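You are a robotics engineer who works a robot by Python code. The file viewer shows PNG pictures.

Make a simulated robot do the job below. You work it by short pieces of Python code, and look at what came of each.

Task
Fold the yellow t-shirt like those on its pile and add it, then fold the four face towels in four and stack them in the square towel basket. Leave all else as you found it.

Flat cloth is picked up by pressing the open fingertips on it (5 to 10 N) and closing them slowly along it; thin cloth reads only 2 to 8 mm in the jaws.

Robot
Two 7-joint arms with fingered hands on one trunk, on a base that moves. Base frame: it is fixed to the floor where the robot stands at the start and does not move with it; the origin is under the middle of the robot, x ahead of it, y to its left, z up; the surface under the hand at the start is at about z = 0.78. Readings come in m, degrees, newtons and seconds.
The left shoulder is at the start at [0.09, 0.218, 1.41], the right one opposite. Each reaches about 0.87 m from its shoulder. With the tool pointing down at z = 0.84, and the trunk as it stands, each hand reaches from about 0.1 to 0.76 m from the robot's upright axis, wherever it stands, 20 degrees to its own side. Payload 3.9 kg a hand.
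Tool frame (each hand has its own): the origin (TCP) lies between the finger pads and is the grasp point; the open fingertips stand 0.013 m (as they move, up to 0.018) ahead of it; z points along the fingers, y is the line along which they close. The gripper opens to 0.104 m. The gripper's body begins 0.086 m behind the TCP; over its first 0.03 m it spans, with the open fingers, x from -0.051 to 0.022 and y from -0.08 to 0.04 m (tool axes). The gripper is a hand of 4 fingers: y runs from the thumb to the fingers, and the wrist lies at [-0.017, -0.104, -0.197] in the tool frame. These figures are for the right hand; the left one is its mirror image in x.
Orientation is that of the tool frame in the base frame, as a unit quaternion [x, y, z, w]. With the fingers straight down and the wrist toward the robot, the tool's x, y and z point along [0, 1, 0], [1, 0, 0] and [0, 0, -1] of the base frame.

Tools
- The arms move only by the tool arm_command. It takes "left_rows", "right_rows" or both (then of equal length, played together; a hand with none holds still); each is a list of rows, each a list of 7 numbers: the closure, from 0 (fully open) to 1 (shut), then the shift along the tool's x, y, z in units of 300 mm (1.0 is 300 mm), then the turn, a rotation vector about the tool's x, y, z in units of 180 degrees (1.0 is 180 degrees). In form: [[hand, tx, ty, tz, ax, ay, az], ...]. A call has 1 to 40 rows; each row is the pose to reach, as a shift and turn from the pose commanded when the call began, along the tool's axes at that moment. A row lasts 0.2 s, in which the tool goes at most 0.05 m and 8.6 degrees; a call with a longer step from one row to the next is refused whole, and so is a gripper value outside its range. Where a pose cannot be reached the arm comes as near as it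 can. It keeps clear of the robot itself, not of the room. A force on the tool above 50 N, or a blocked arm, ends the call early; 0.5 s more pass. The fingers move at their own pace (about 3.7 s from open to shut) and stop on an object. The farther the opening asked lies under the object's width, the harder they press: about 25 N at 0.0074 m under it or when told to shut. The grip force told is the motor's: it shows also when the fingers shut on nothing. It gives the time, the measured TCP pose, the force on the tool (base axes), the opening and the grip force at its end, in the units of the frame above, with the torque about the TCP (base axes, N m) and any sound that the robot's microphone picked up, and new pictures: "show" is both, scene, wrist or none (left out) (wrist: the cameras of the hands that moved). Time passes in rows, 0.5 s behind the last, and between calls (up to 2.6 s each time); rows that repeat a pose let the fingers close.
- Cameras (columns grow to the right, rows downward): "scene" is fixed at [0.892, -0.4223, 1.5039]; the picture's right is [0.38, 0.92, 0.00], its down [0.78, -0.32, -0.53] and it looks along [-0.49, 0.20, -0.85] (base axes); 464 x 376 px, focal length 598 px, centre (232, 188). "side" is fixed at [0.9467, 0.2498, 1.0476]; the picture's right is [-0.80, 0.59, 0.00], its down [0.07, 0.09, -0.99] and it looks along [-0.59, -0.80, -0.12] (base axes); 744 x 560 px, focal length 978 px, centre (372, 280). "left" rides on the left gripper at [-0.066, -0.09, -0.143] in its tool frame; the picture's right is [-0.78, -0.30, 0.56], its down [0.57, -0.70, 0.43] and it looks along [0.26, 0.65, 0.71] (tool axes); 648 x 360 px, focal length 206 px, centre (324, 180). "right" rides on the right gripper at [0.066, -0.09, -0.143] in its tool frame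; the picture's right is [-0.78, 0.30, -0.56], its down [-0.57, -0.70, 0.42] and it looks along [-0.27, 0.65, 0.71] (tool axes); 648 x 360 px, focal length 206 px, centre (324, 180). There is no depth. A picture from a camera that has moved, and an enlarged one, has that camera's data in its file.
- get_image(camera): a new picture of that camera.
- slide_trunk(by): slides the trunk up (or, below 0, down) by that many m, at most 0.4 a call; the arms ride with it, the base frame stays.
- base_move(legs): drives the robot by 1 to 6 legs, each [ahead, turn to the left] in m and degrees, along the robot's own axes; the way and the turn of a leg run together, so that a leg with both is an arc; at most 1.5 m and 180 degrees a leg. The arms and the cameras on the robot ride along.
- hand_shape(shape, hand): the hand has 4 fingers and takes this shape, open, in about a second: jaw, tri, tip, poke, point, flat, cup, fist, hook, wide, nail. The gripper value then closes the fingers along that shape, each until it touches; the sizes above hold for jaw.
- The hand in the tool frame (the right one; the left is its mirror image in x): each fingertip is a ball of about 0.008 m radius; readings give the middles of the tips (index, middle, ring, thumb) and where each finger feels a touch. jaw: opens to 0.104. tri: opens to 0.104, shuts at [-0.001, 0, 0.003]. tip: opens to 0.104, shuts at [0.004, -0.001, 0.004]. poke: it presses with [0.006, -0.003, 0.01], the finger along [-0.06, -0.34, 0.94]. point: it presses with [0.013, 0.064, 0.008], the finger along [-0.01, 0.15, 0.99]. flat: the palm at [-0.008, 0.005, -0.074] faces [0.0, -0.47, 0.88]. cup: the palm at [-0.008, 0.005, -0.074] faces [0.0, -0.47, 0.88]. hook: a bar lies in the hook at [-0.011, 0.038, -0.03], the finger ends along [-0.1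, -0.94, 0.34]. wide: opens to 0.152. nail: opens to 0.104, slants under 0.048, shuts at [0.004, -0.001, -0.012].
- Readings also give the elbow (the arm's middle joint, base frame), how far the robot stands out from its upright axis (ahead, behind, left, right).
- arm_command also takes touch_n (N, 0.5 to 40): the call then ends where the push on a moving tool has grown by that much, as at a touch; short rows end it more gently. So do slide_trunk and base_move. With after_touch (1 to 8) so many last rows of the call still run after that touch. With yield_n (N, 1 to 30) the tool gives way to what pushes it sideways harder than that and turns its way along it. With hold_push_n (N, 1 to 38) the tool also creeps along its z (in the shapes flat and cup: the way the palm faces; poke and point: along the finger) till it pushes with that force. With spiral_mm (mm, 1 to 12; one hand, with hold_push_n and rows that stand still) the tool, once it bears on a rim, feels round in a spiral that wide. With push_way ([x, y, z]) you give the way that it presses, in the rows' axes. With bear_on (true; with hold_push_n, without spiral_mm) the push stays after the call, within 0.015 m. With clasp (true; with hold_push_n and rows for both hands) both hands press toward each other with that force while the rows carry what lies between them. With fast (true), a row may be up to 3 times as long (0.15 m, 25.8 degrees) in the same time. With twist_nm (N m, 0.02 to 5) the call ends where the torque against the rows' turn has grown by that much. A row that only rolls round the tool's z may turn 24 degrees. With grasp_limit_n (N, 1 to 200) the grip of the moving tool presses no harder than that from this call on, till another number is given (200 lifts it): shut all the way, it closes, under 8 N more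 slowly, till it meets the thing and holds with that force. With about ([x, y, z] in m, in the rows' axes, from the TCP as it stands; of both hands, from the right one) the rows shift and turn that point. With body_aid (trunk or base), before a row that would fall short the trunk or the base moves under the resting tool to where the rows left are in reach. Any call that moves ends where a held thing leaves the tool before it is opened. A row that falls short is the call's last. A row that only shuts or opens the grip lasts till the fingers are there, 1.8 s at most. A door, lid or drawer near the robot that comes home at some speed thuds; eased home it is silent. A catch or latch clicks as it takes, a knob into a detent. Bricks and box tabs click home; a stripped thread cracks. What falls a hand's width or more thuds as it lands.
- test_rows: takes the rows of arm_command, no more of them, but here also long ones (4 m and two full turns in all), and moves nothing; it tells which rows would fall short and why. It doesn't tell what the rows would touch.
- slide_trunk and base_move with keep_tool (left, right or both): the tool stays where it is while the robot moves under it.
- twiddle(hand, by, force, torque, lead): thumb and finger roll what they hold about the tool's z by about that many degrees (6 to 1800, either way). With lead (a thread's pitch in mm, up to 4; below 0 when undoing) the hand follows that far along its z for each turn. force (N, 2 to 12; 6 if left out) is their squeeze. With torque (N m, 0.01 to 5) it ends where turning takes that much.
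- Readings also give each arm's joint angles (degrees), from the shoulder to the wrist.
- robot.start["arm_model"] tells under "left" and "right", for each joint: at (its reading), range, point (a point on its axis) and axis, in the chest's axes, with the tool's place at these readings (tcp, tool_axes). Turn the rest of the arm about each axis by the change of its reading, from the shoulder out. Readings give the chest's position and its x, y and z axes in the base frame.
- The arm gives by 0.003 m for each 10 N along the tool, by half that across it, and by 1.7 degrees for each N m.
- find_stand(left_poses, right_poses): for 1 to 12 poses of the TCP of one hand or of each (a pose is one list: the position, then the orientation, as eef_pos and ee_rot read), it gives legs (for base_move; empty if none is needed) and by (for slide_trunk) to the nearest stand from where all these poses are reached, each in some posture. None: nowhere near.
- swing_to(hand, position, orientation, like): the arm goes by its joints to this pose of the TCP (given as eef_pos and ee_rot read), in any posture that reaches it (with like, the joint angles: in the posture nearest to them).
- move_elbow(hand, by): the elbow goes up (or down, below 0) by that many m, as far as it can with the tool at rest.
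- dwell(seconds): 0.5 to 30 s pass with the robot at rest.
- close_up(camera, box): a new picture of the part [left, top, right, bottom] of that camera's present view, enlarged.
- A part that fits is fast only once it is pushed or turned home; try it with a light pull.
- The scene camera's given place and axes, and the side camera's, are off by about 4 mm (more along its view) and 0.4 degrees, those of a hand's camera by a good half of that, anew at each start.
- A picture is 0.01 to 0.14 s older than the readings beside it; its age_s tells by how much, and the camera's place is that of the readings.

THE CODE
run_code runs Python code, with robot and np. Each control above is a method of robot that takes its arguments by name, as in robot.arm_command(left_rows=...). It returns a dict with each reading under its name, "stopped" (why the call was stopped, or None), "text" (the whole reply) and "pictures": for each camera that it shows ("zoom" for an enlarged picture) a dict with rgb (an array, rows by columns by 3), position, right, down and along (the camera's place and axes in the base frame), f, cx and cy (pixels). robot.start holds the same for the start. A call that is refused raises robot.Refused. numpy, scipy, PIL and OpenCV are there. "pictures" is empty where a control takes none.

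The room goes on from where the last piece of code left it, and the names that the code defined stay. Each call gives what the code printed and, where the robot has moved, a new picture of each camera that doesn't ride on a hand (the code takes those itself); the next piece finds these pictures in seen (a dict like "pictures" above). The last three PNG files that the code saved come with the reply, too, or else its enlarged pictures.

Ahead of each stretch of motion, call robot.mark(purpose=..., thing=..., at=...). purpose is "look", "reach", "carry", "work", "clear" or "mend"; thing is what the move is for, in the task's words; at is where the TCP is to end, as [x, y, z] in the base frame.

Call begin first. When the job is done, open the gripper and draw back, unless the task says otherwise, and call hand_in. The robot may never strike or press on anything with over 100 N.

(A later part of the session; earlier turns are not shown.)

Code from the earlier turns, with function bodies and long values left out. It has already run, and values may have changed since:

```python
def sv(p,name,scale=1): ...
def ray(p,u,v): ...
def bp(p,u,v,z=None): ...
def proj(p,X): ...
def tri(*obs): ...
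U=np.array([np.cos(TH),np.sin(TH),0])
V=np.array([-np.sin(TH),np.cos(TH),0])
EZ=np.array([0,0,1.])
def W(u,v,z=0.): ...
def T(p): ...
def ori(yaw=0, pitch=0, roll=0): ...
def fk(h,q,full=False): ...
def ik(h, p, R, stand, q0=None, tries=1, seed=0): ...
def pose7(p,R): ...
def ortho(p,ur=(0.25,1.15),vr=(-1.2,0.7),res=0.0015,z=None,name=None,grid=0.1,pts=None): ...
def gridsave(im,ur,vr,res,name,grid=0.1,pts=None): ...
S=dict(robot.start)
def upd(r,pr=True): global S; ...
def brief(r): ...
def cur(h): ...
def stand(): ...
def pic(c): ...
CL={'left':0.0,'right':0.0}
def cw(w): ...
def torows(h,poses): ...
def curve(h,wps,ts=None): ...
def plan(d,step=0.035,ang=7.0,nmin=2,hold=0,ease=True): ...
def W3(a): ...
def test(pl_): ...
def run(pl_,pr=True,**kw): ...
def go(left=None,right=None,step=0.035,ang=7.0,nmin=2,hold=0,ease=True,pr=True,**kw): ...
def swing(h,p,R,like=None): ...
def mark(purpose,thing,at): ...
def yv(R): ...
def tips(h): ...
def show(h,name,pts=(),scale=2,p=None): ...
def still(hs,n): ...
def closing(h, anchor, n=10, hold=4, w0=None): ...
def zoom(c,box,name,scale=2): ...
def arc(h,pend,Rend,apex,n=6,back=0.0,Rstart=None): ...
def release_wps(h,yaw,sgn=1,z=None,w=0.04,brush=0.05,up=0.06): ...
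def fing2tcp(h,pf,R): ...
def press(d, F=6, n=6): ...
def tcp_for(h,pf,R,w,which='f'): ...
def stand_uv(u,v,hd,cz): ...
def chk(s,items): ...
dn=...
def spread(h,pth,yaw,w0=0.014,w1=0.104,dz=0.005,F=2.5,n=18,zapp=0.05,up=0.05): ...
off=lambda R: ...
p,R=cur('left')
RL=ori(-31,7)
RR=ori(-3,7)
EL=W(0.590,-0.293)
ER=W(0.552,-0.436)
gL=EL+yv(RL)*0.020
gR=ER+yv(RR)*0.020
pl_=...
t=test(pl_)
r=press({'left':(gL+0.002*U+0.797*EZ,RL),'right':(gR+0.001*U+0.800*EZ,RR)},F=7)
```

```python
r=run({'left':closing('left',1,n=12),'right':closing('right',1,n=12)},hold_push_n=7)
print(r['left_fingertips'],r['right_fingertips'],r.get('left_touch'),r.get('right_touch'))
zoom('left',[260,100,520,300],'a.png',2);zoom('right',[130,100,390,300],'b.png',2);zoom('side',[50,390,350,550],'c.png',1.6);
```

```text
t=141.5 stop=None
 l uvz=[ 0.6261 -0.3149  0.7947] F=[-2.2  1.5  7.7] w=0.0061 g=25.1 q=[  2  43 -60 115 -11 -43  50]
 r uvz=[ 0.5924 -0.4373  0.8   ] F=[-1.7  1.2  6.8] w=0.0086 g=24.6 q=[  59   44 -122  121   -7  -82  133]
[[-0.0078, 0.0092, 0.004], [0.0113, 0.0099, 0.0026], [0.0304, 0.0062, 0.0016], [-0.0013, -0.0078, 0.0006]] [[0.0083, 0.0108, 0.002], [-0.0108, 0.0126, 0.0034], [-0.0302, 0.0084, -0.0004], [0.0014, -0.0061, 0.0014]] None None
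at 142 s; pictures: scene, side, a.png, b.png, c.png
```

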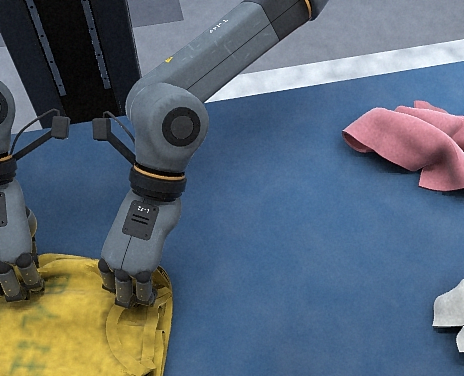

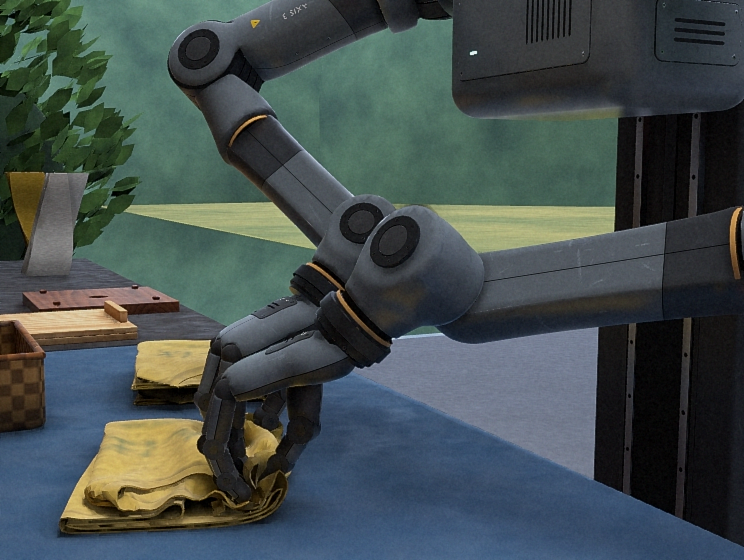

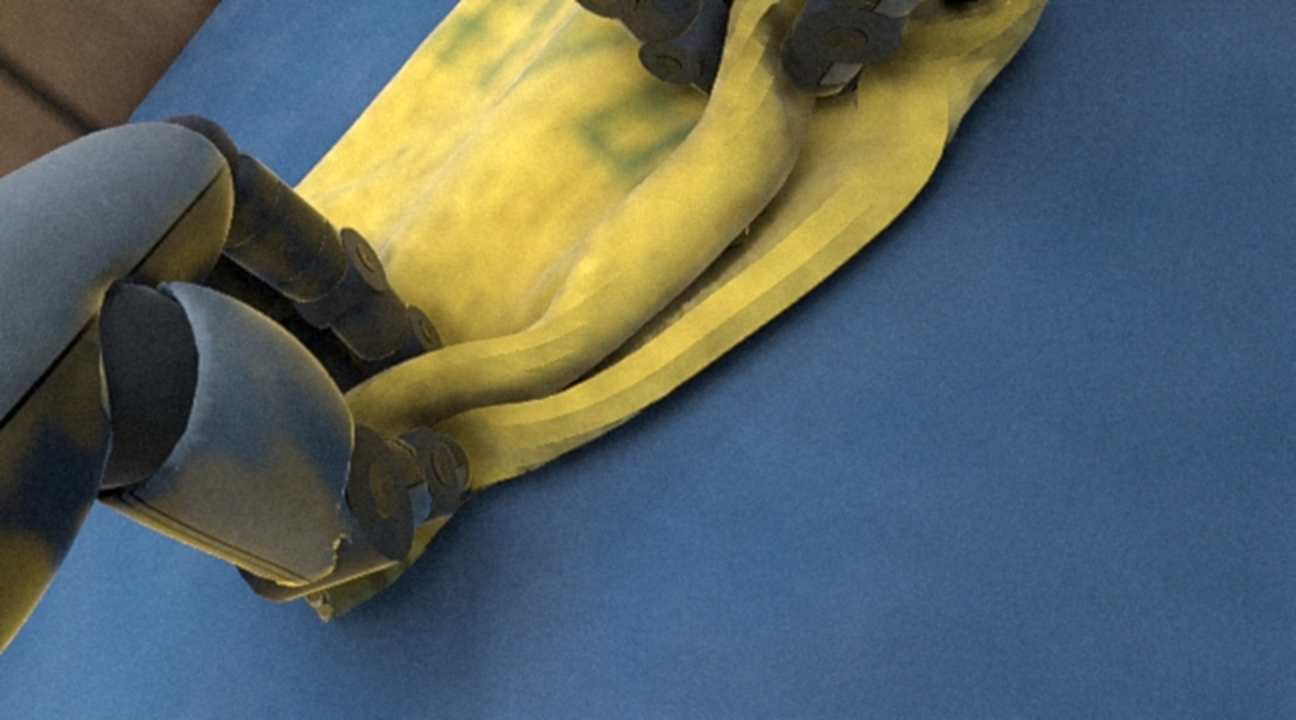

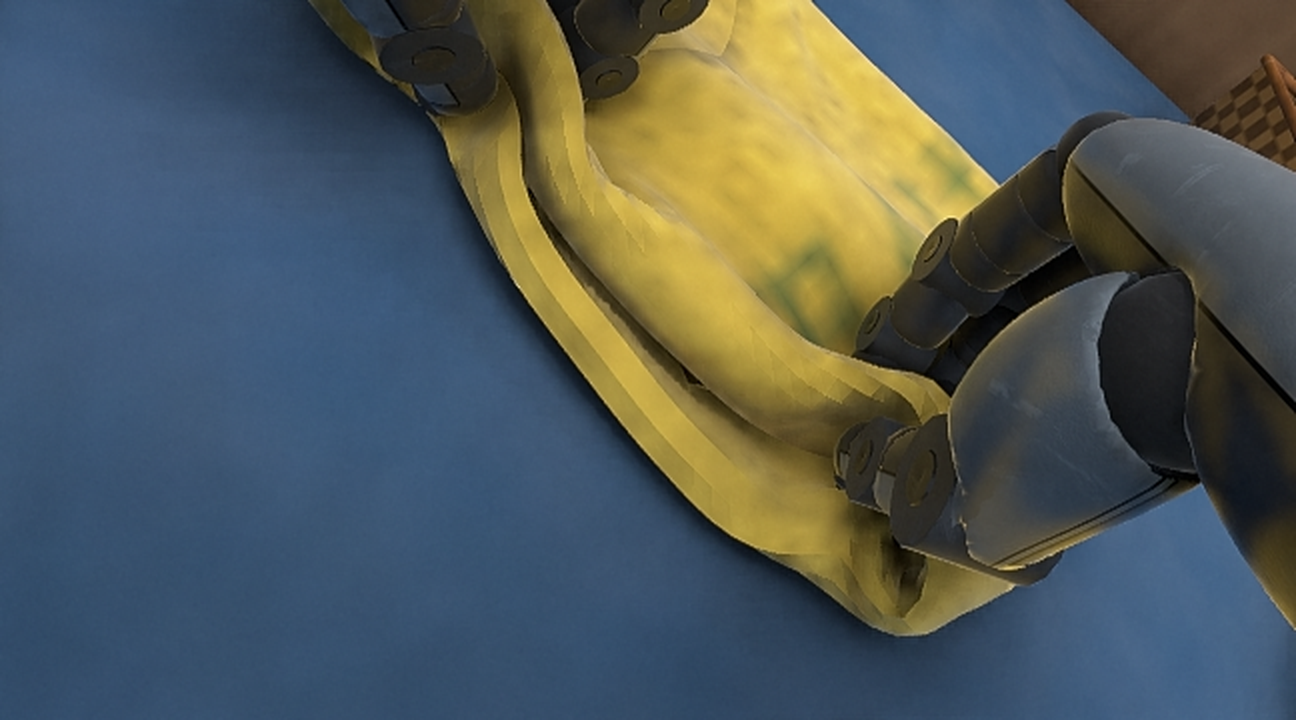

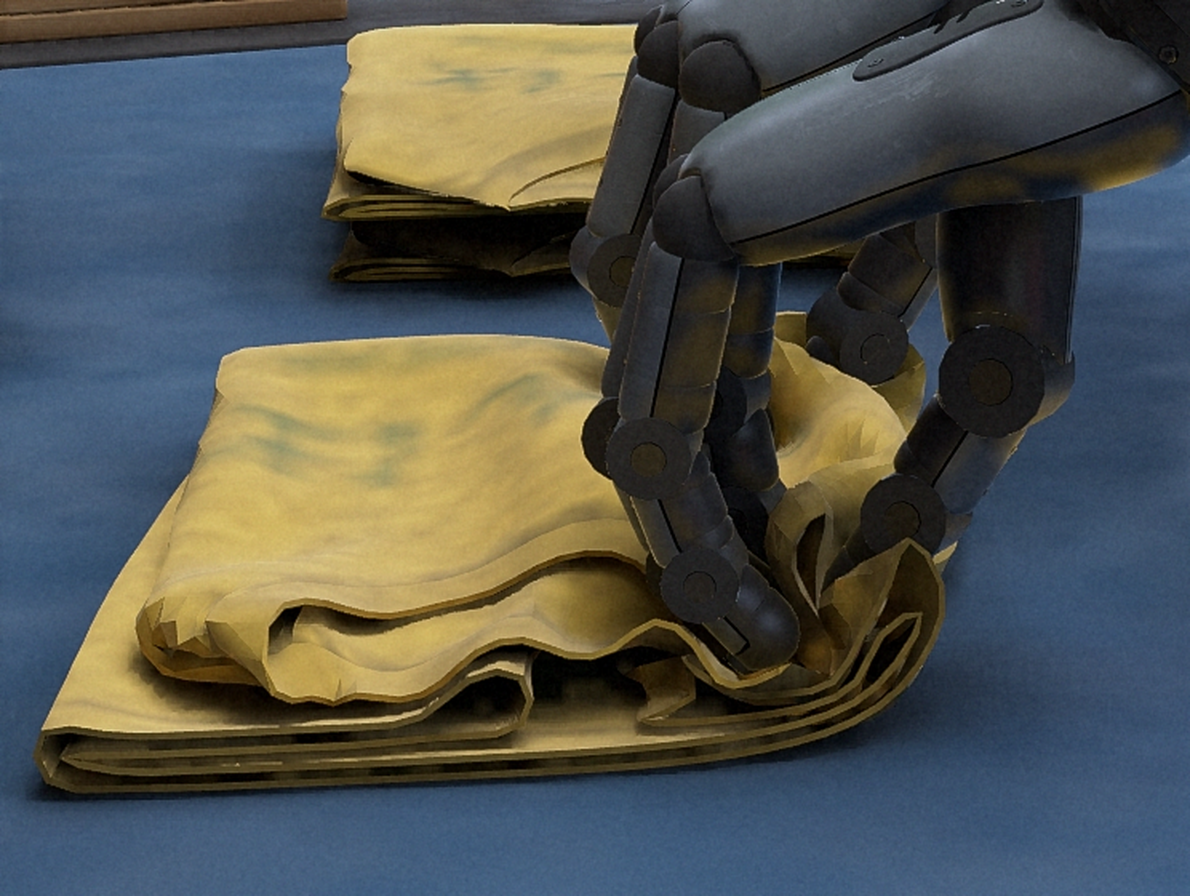

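```python
a,Ra=cur('left');b,Rb=cur('right');nn=W(0.954,-0.30)
mark('carry','yellow t-shirt',W(0.47,-0.73,0.84))
go(left=[(a+0.04*EZ+0.004*nn,Ra,None)],right=[(b+0.04*EZ+0.004*nn,Rb,None)],step=0.012)
zoom('left',[260,100,520,300],'a.png',2);zoom('side',[50,370,350,550],'c.png',1.6);
```

```text
t=143.2 stop=None
 l uvz=[ 0.6319 -0.3161  0.8314] F=[-0.1  0.1 -0.1] w=0.0036 g=24.5 q=[  4  45 -59 122  -6 -49  48]
 r uvz=[ 0.5979 -0.4397  0.837 ] F=[ 0.2 -0.1 -0.1] w=0.0079 g=24.9 q=[  62   48 -121  127   -5  -83  130]
  off left [ 0.002  -0.     -0.0033] 0.5
  off right [ 0.0017 -0.0012 -0.003 ] 0.3
at 144 s; pictures: scene, side, a.png, c.png
```

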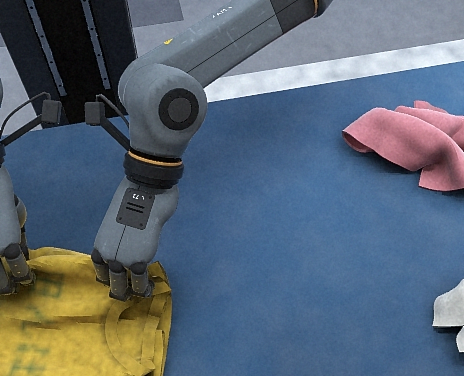

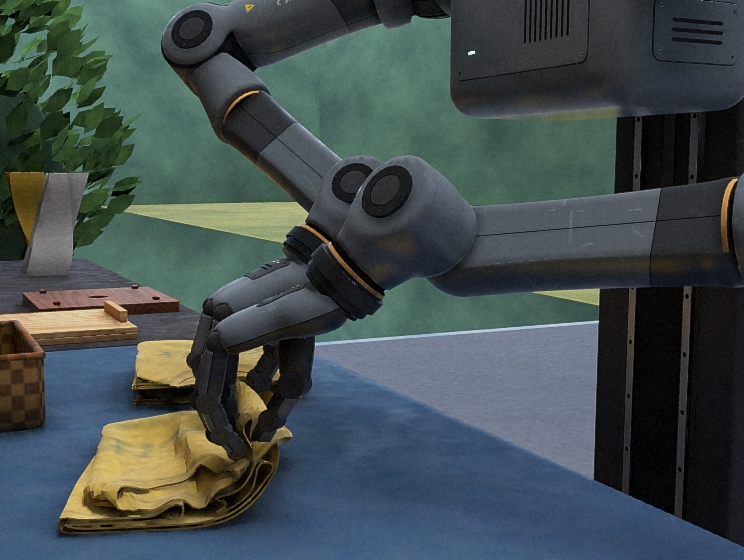

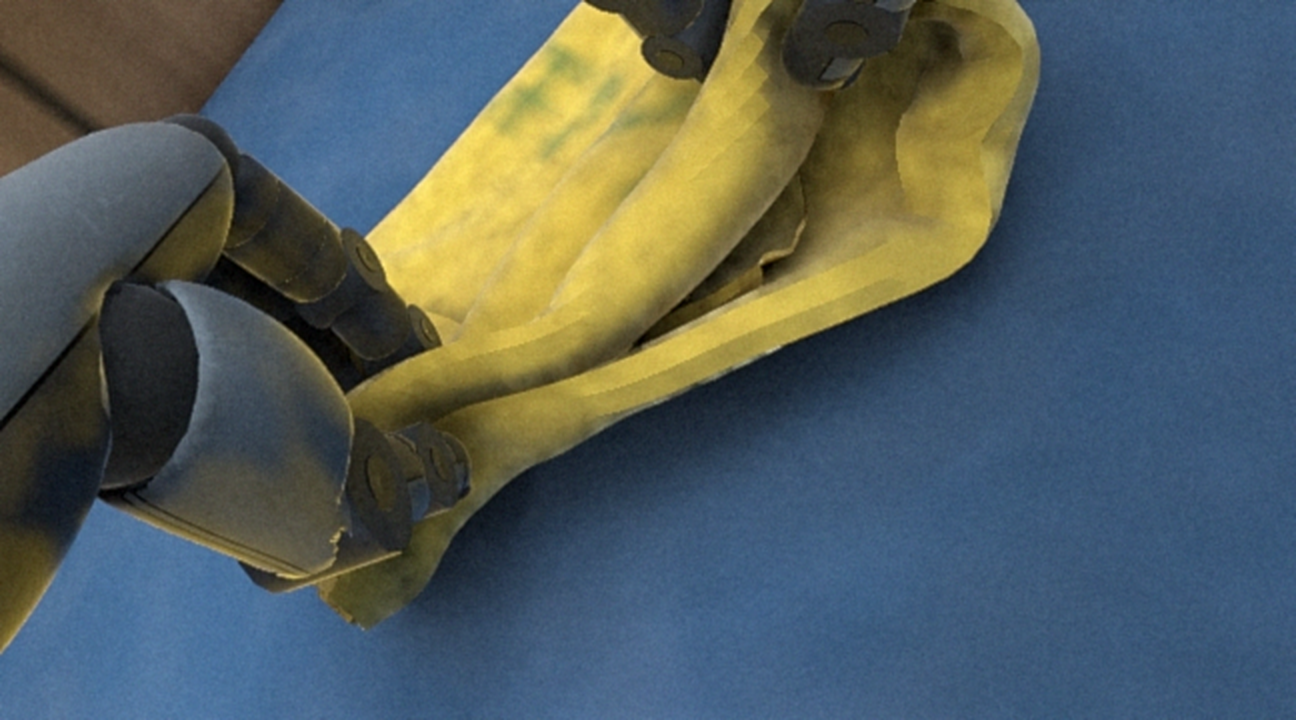

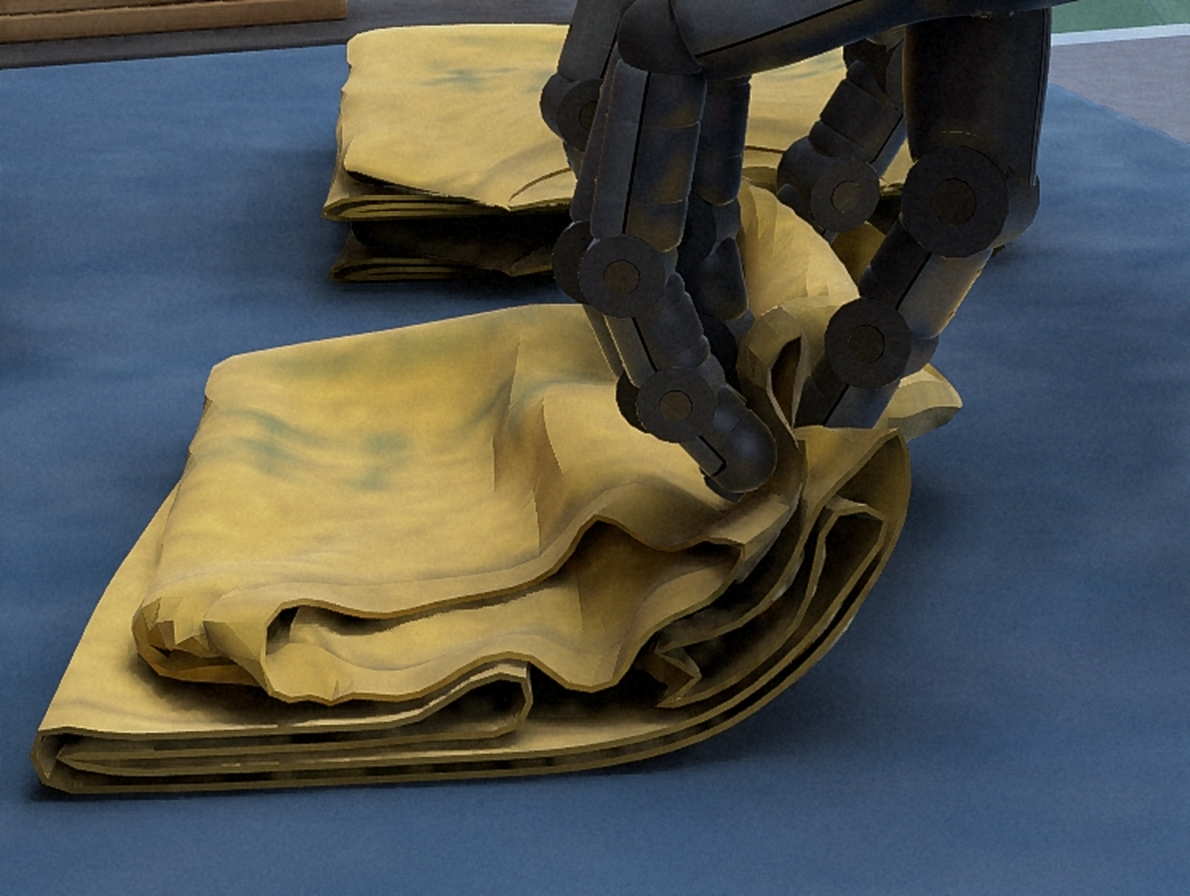

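```python
a,Ra=cur('left');b,Rb=cur('right')
pl_=plan({'left':[(a+0.07*EZ+0.035*nn,ori(-31,3),None),(a+0.15*EZ+0.07*nn,ori(-31,0),None)],'right':[(b+0.068*EZ+0.035*nn,ori(-3,3),None),(b+0.147*EZ+0.07*nn,ori(-3,0),None)]},step=0.02)
t=test(pl_);print(t[:100])
if t.startswith('every'):
    run(pl_);upd(robot.slide_trunk(by=0.07))
zoom('side',[0,220,350,550],'c.png',1.6);sv(pic('left'),'a.png',2)
```

```text
every row is in reach
left fingertips at the last pose, as now bent (base frame): [[0.632, -0.466, 0
t=146.1 stop=None
 l uvz=[ 0.6977 -0.3371  0.9806] F=[-0.4  0.3 -0.5] w=0.0036 g=25.2 q=[ 28  44 -50 130  26 -76  42]
 r uvz=[ 0.6653 -0.4606  0.984 ] F=[ 0.3  0.2 -0.5] w=0.0076 g=25.3 q=[  82   67 -107  142   28  -73  112]
t=147.6 stop=None
 l uvz=[ 0.6983 -0.3371  1.0496] F=[-0.3 -0.1 -0.2] w=0.0036 g=24.8 q=[ 28  44 -50 130  26 -76  43]
 r uvz=[ 0.6651 -0.4605  1.0535] F=[-0.2  0.3 -0.7] w=0.0076 g=25.0 q=[  82   67 -107  142   28  -73  112]
at 148 s; pictures: scene, side, c.png, a.png
```

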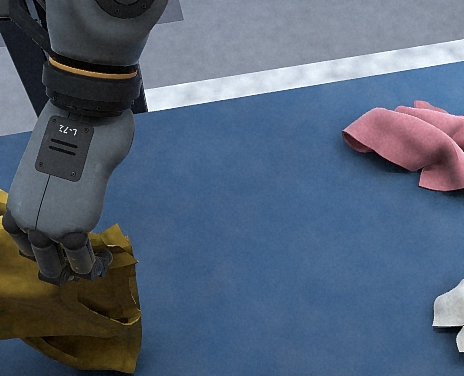

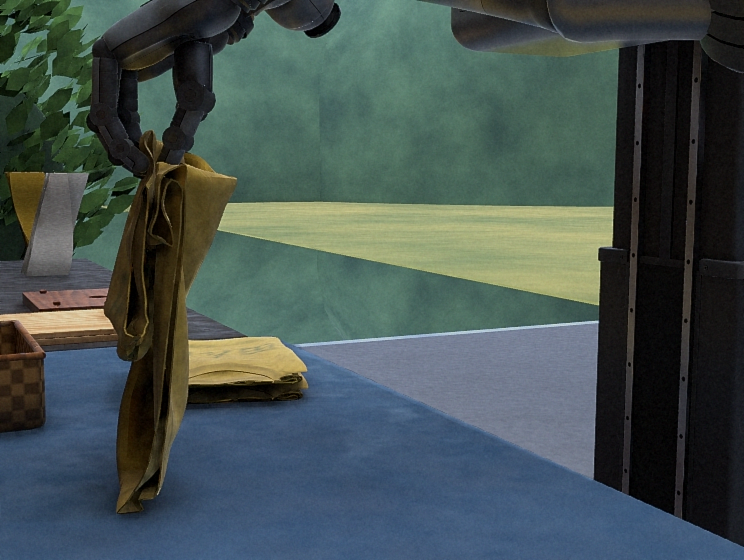

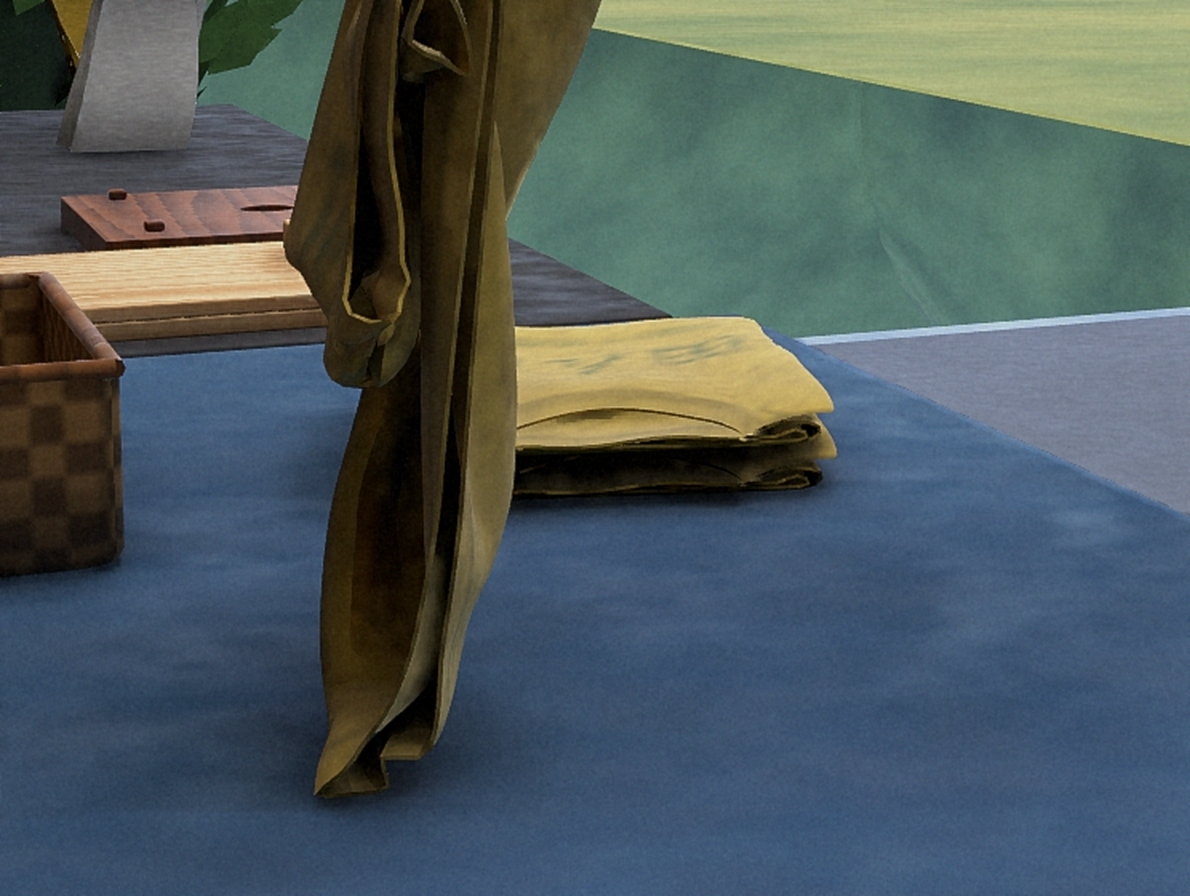

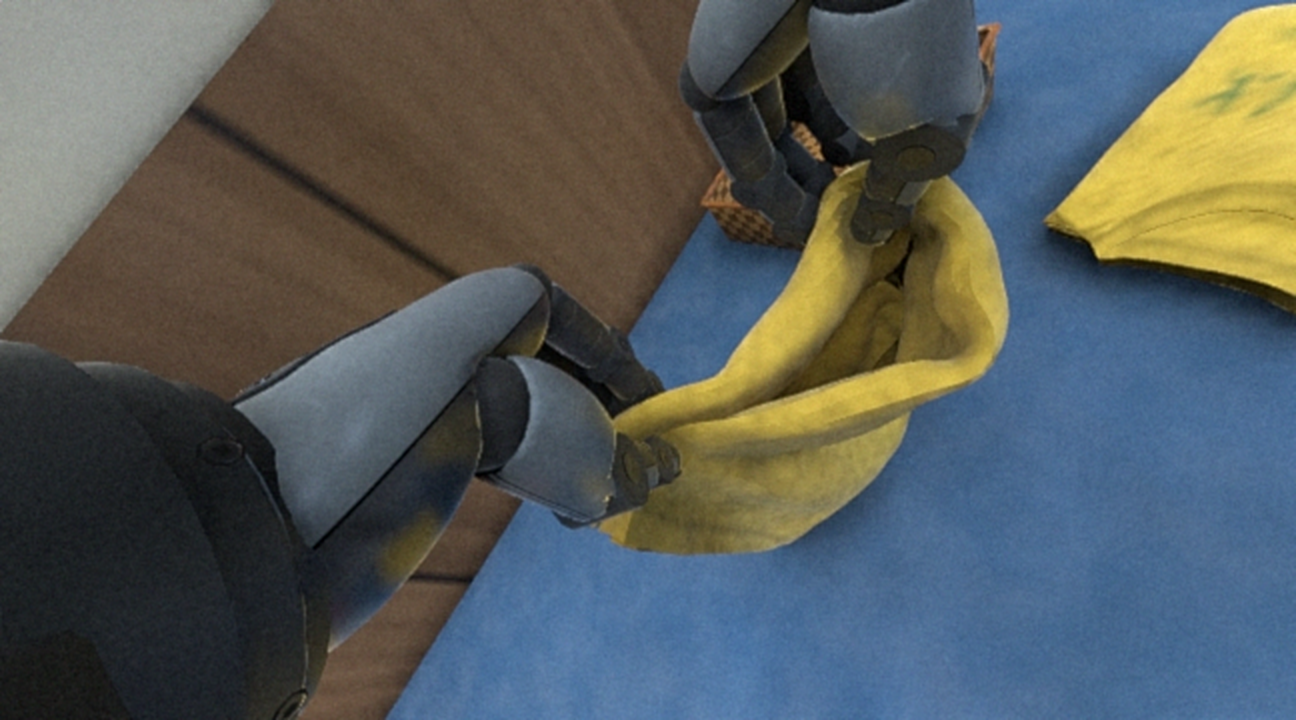

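```python
ax=np.radians(-14);nP=W(np.cos(ax),np.sin(ax));eP=W(np.sin(ax),-np.cos(ax))   # nP away from robot, eP collar->fold
Cc=W(0.665,-0.19)
def hp(n,z,pit): return [(Cc-0.0616*eP+n*nP+z*EZ-0.004*U,ori(-27,pit),None)],[(Cc+0.071*eP+n*nP+(z+0.004)*EZ+0.004*U,ori(1,pit),None)]
wl=[];wr=[]
for n,z,pit in [(0.13,1.06,0),(0.09,0.99,0),(0.02,0.90,3),(-0.035,0.835,6),(-0.052,0.803,7)]:
    a,b=hp(n,z,pit);wl+=a;wr+=b
mark('mend','yellow t-shirt',wl[-1][0])
pl_=plan({'left':wl,'right':wr},step=0.025);t=test(pl_);print(t[:300])
if t.startswith('every'): run(pl_)
sv(pic('left'),'a.png',2);sv(pic('right'),'b.png',2)
```

```text
every row is in reach
left fingertips at the last pose, as now bent (base frame): [[0.599, -0.236, 0.803], [0.61, -0.22, 0.804], [0.616, -0.202, 0.805], [0.589, -0.22, 0.803]]
right fingertips at the last pose, as now bent (base frame): [[0.562, -0.34, 0.807], [0.56, -0.359, 0.807], [0.551, -0.377, 
t=154.7 stop=None
 l uvz=[ 0.6248 -0.1165  0.8059] F=[-0.3  0.1  0.4] w=0.0036 g=25.2 q=[-19  50 -33 109  13 -21  20]
 r uvz=[ 0.6002 -0.2459  0.8087] F=[0.  0.1 0.3] w=0.0076 g=24.5 q=[  60    5 -120   87   12  -79  133]
  off left [-0.0006  0.0012  0.0029] 0.5
at 155 s; pictures: scene, side, a.png, b.png
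```

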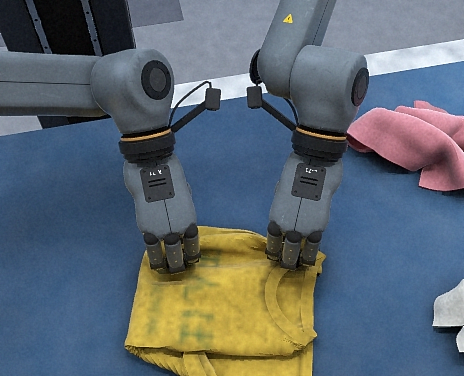

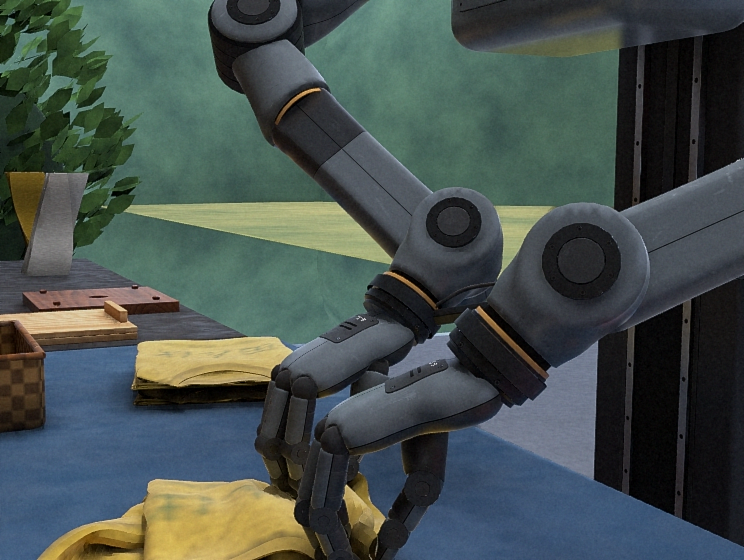

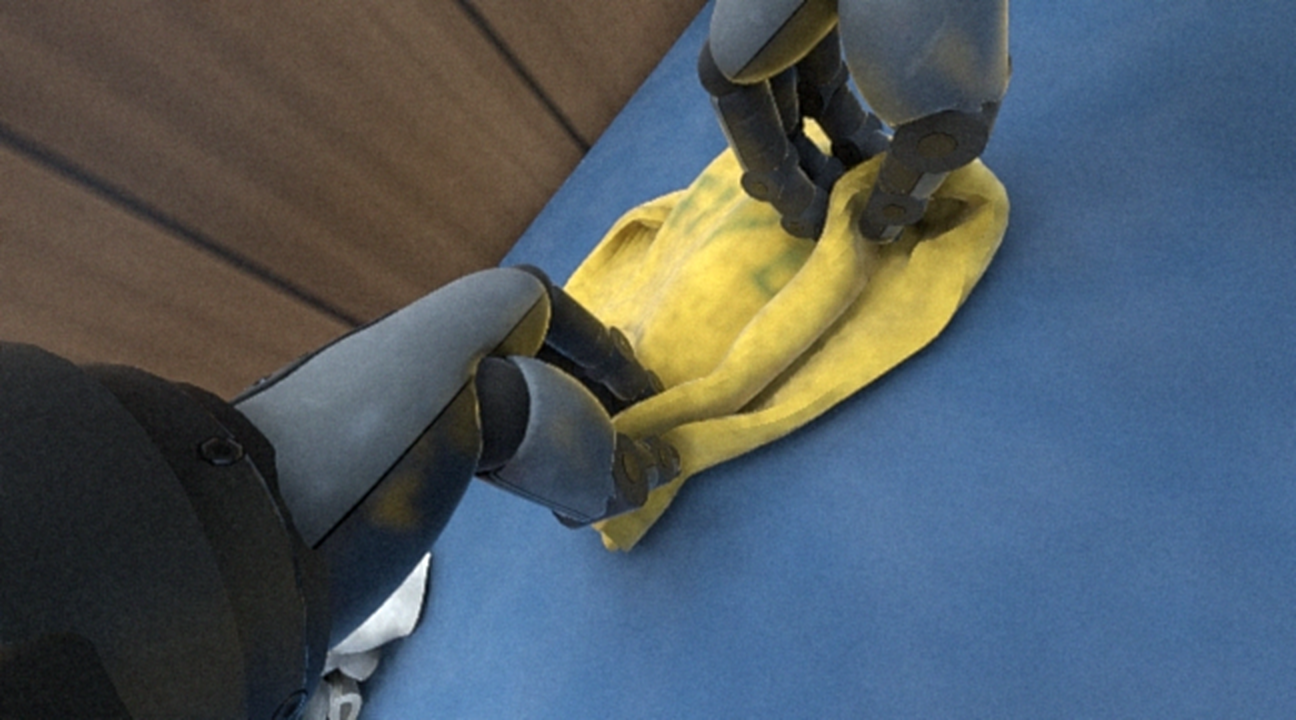

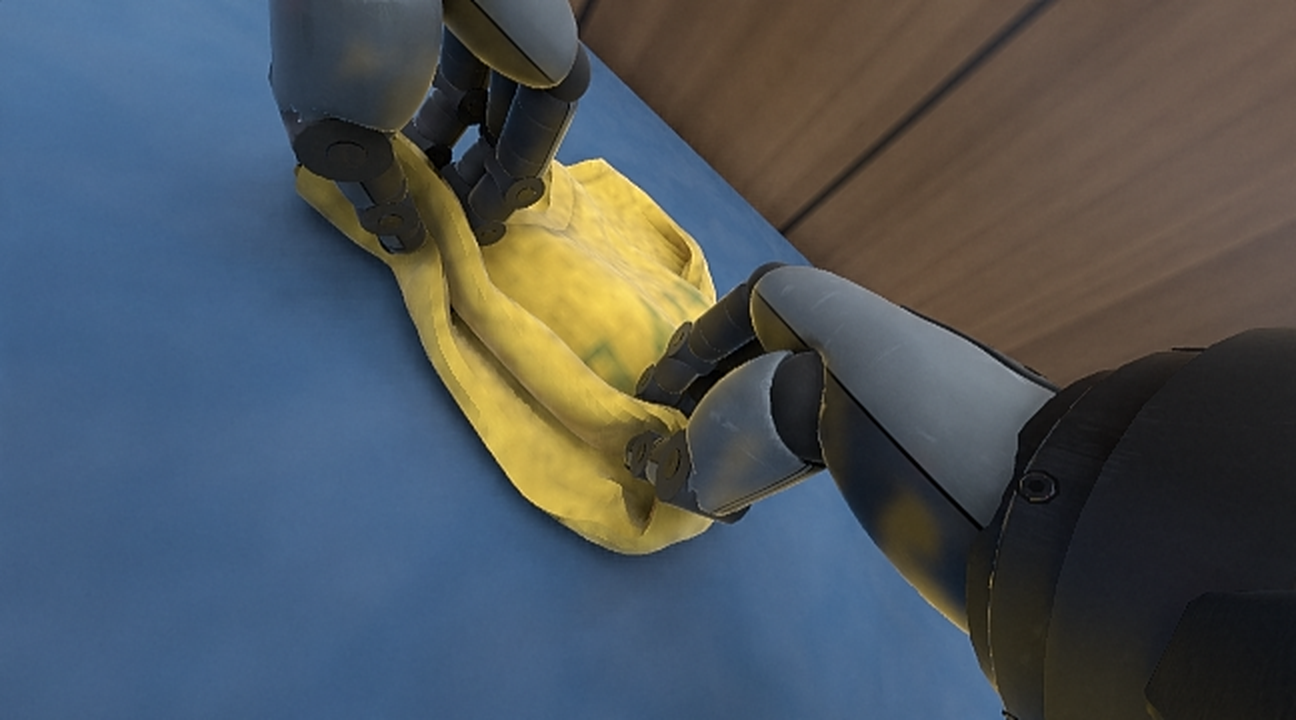

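```python
a,Ra=cur('left');b,Rb=cur('right');w=0.05
mark('clear','yellow t-shirt',a+0.15*EZ)
go(left=[(a-yv(Ra)*0.023-0.003*EZ,Ra,cw(w))],right=[(b-yv(Rb)*0.022-0.002*EZ,Rb,cw(w))],nmin=10,ease=False,pr=False)
a,Ra=cur('left');b,Rb=cur('right')
go(left=[(a+0.05*EZ-0.008*nP,Ra,None),(W(0.66,-0.02,0.97),ori(-45,0),cw(0.036))],right=[(b+0.05*EZ-0.008*nP,Rb,None),(W(0.68,-0.30,0.97),ori(35,0),cw(0.036))])
pl=pic('left');pr_=pic('right');kw=dict(ur=(0.5,0.95),vr=(-0.42,0.08),res=0.0005,grid=0.05,z=0.79)
ortho(pr_,name='a.png',**kw);ortho(pl,name='b.png',**kw);zoom('scene',[110,200,350,375],'c.png',2);
```

```text
t=159.9 stop=None
 l uvz=[ 0.6597 -0.0191  0.9697] F=[-0.4  0.5  0.3] w=0.0367 g=0.0 q=[  9 102 -43 123 102 -20 -28]
 r uvz=[ 0.6809 -0.3     0.9703] F=[-0.3  0.   0.3] w=0.0364 g=0.1 q=[  84   39 -113  116   22  -47   96]
at 160 s; pictures: scene, side, a.png, b.png, c.png
```

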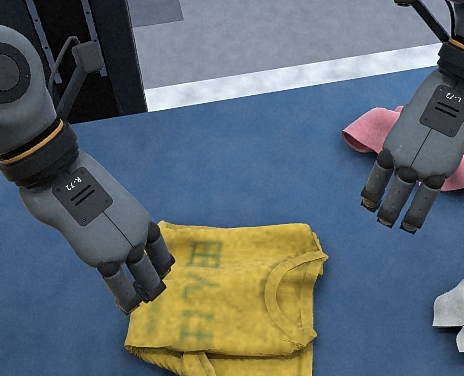

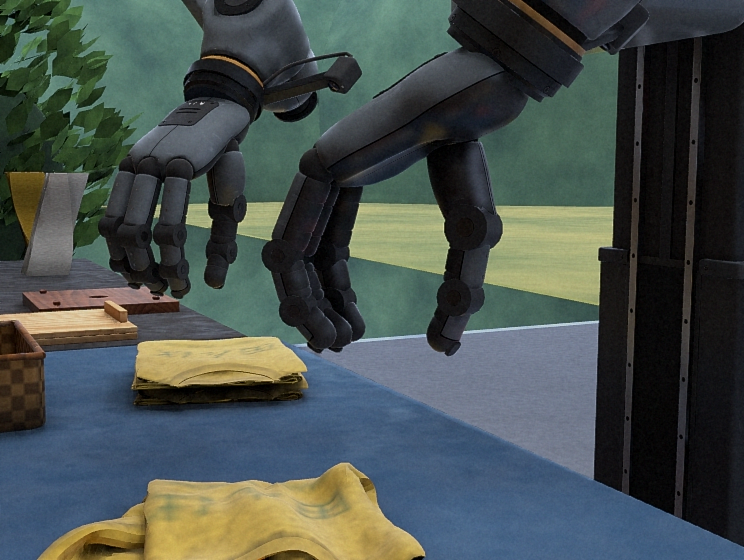

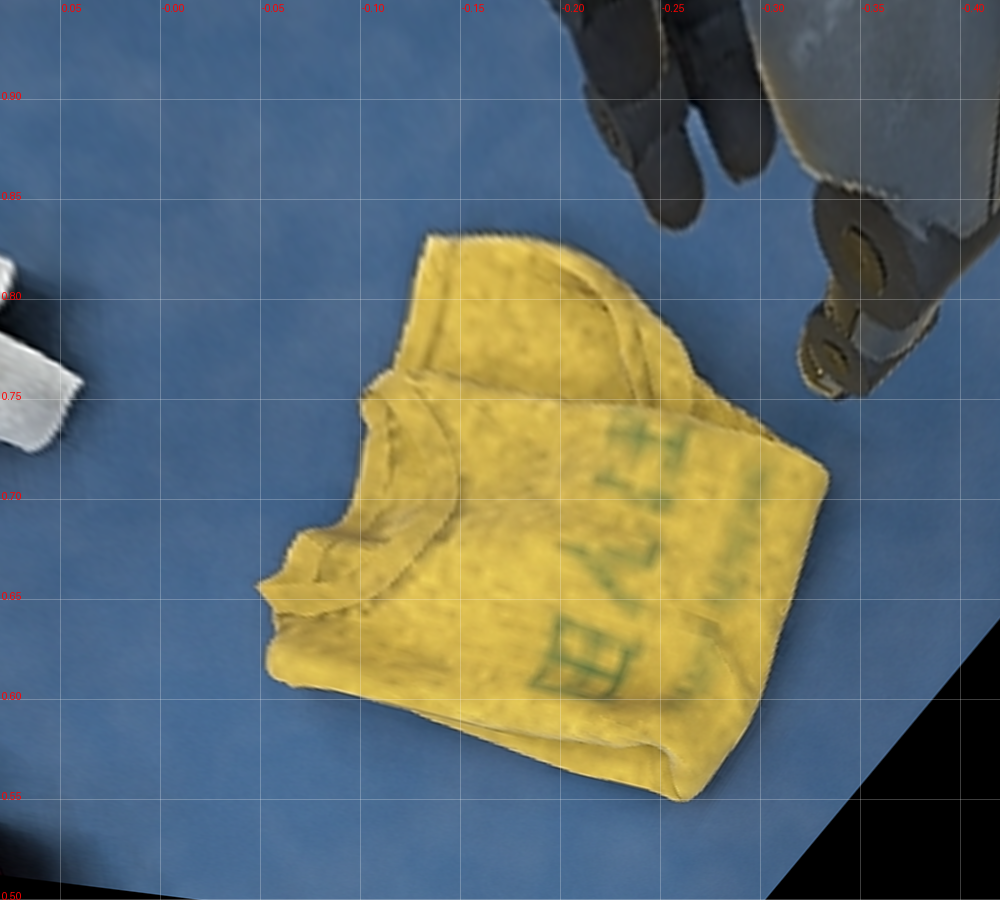

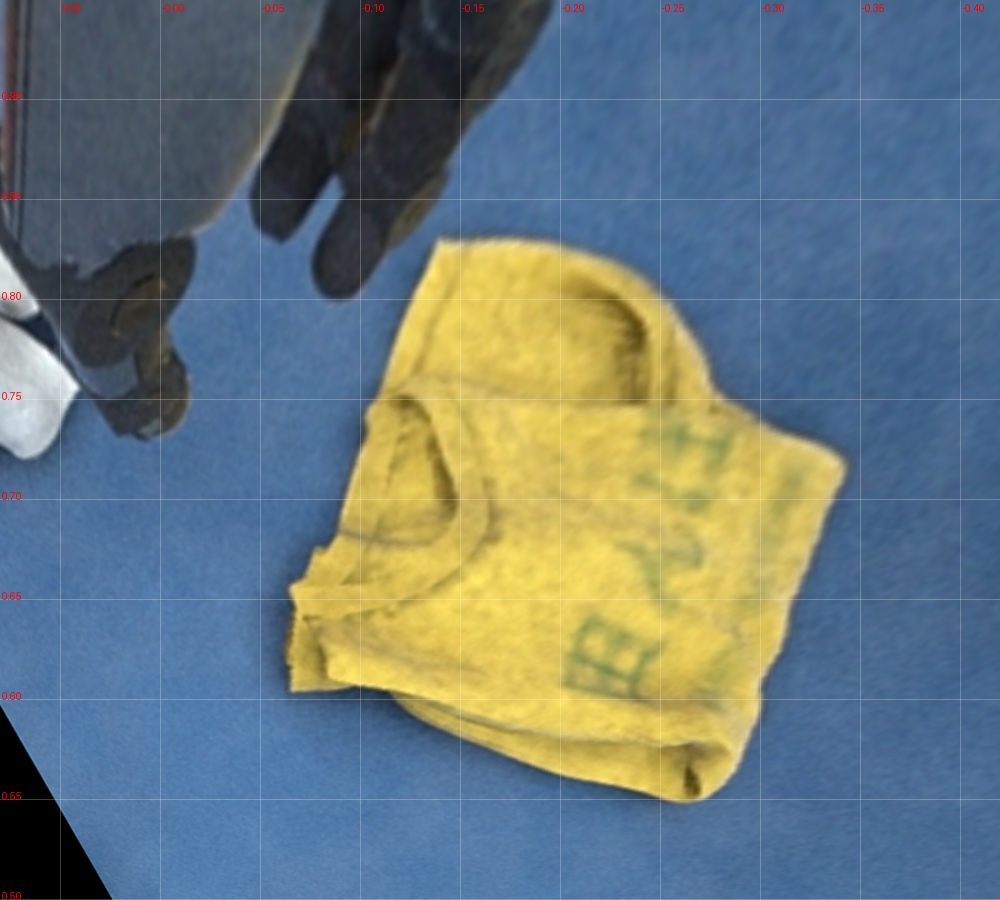

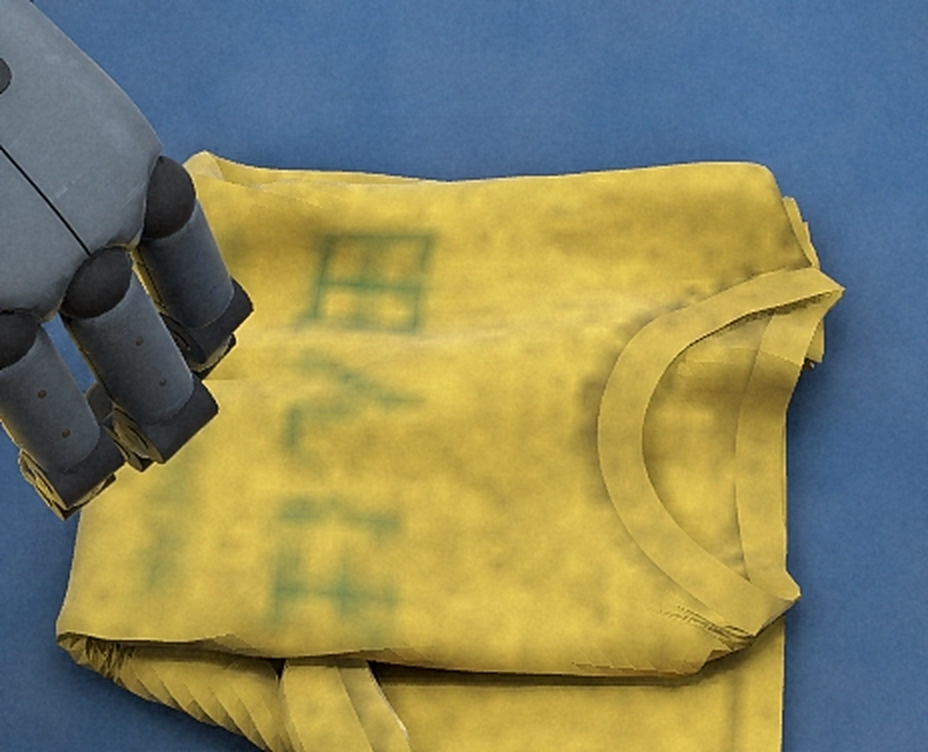

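```python
zl=zoom('left',[340,90,500,290],'a.png',2);zr=zoom('right',[120,130,300,300],'b.png',2);zoom('side',[20,440,440,560],'c.png',1.8);
```

```text
at 160 s; pictures: a.png, b.png, c.png
```

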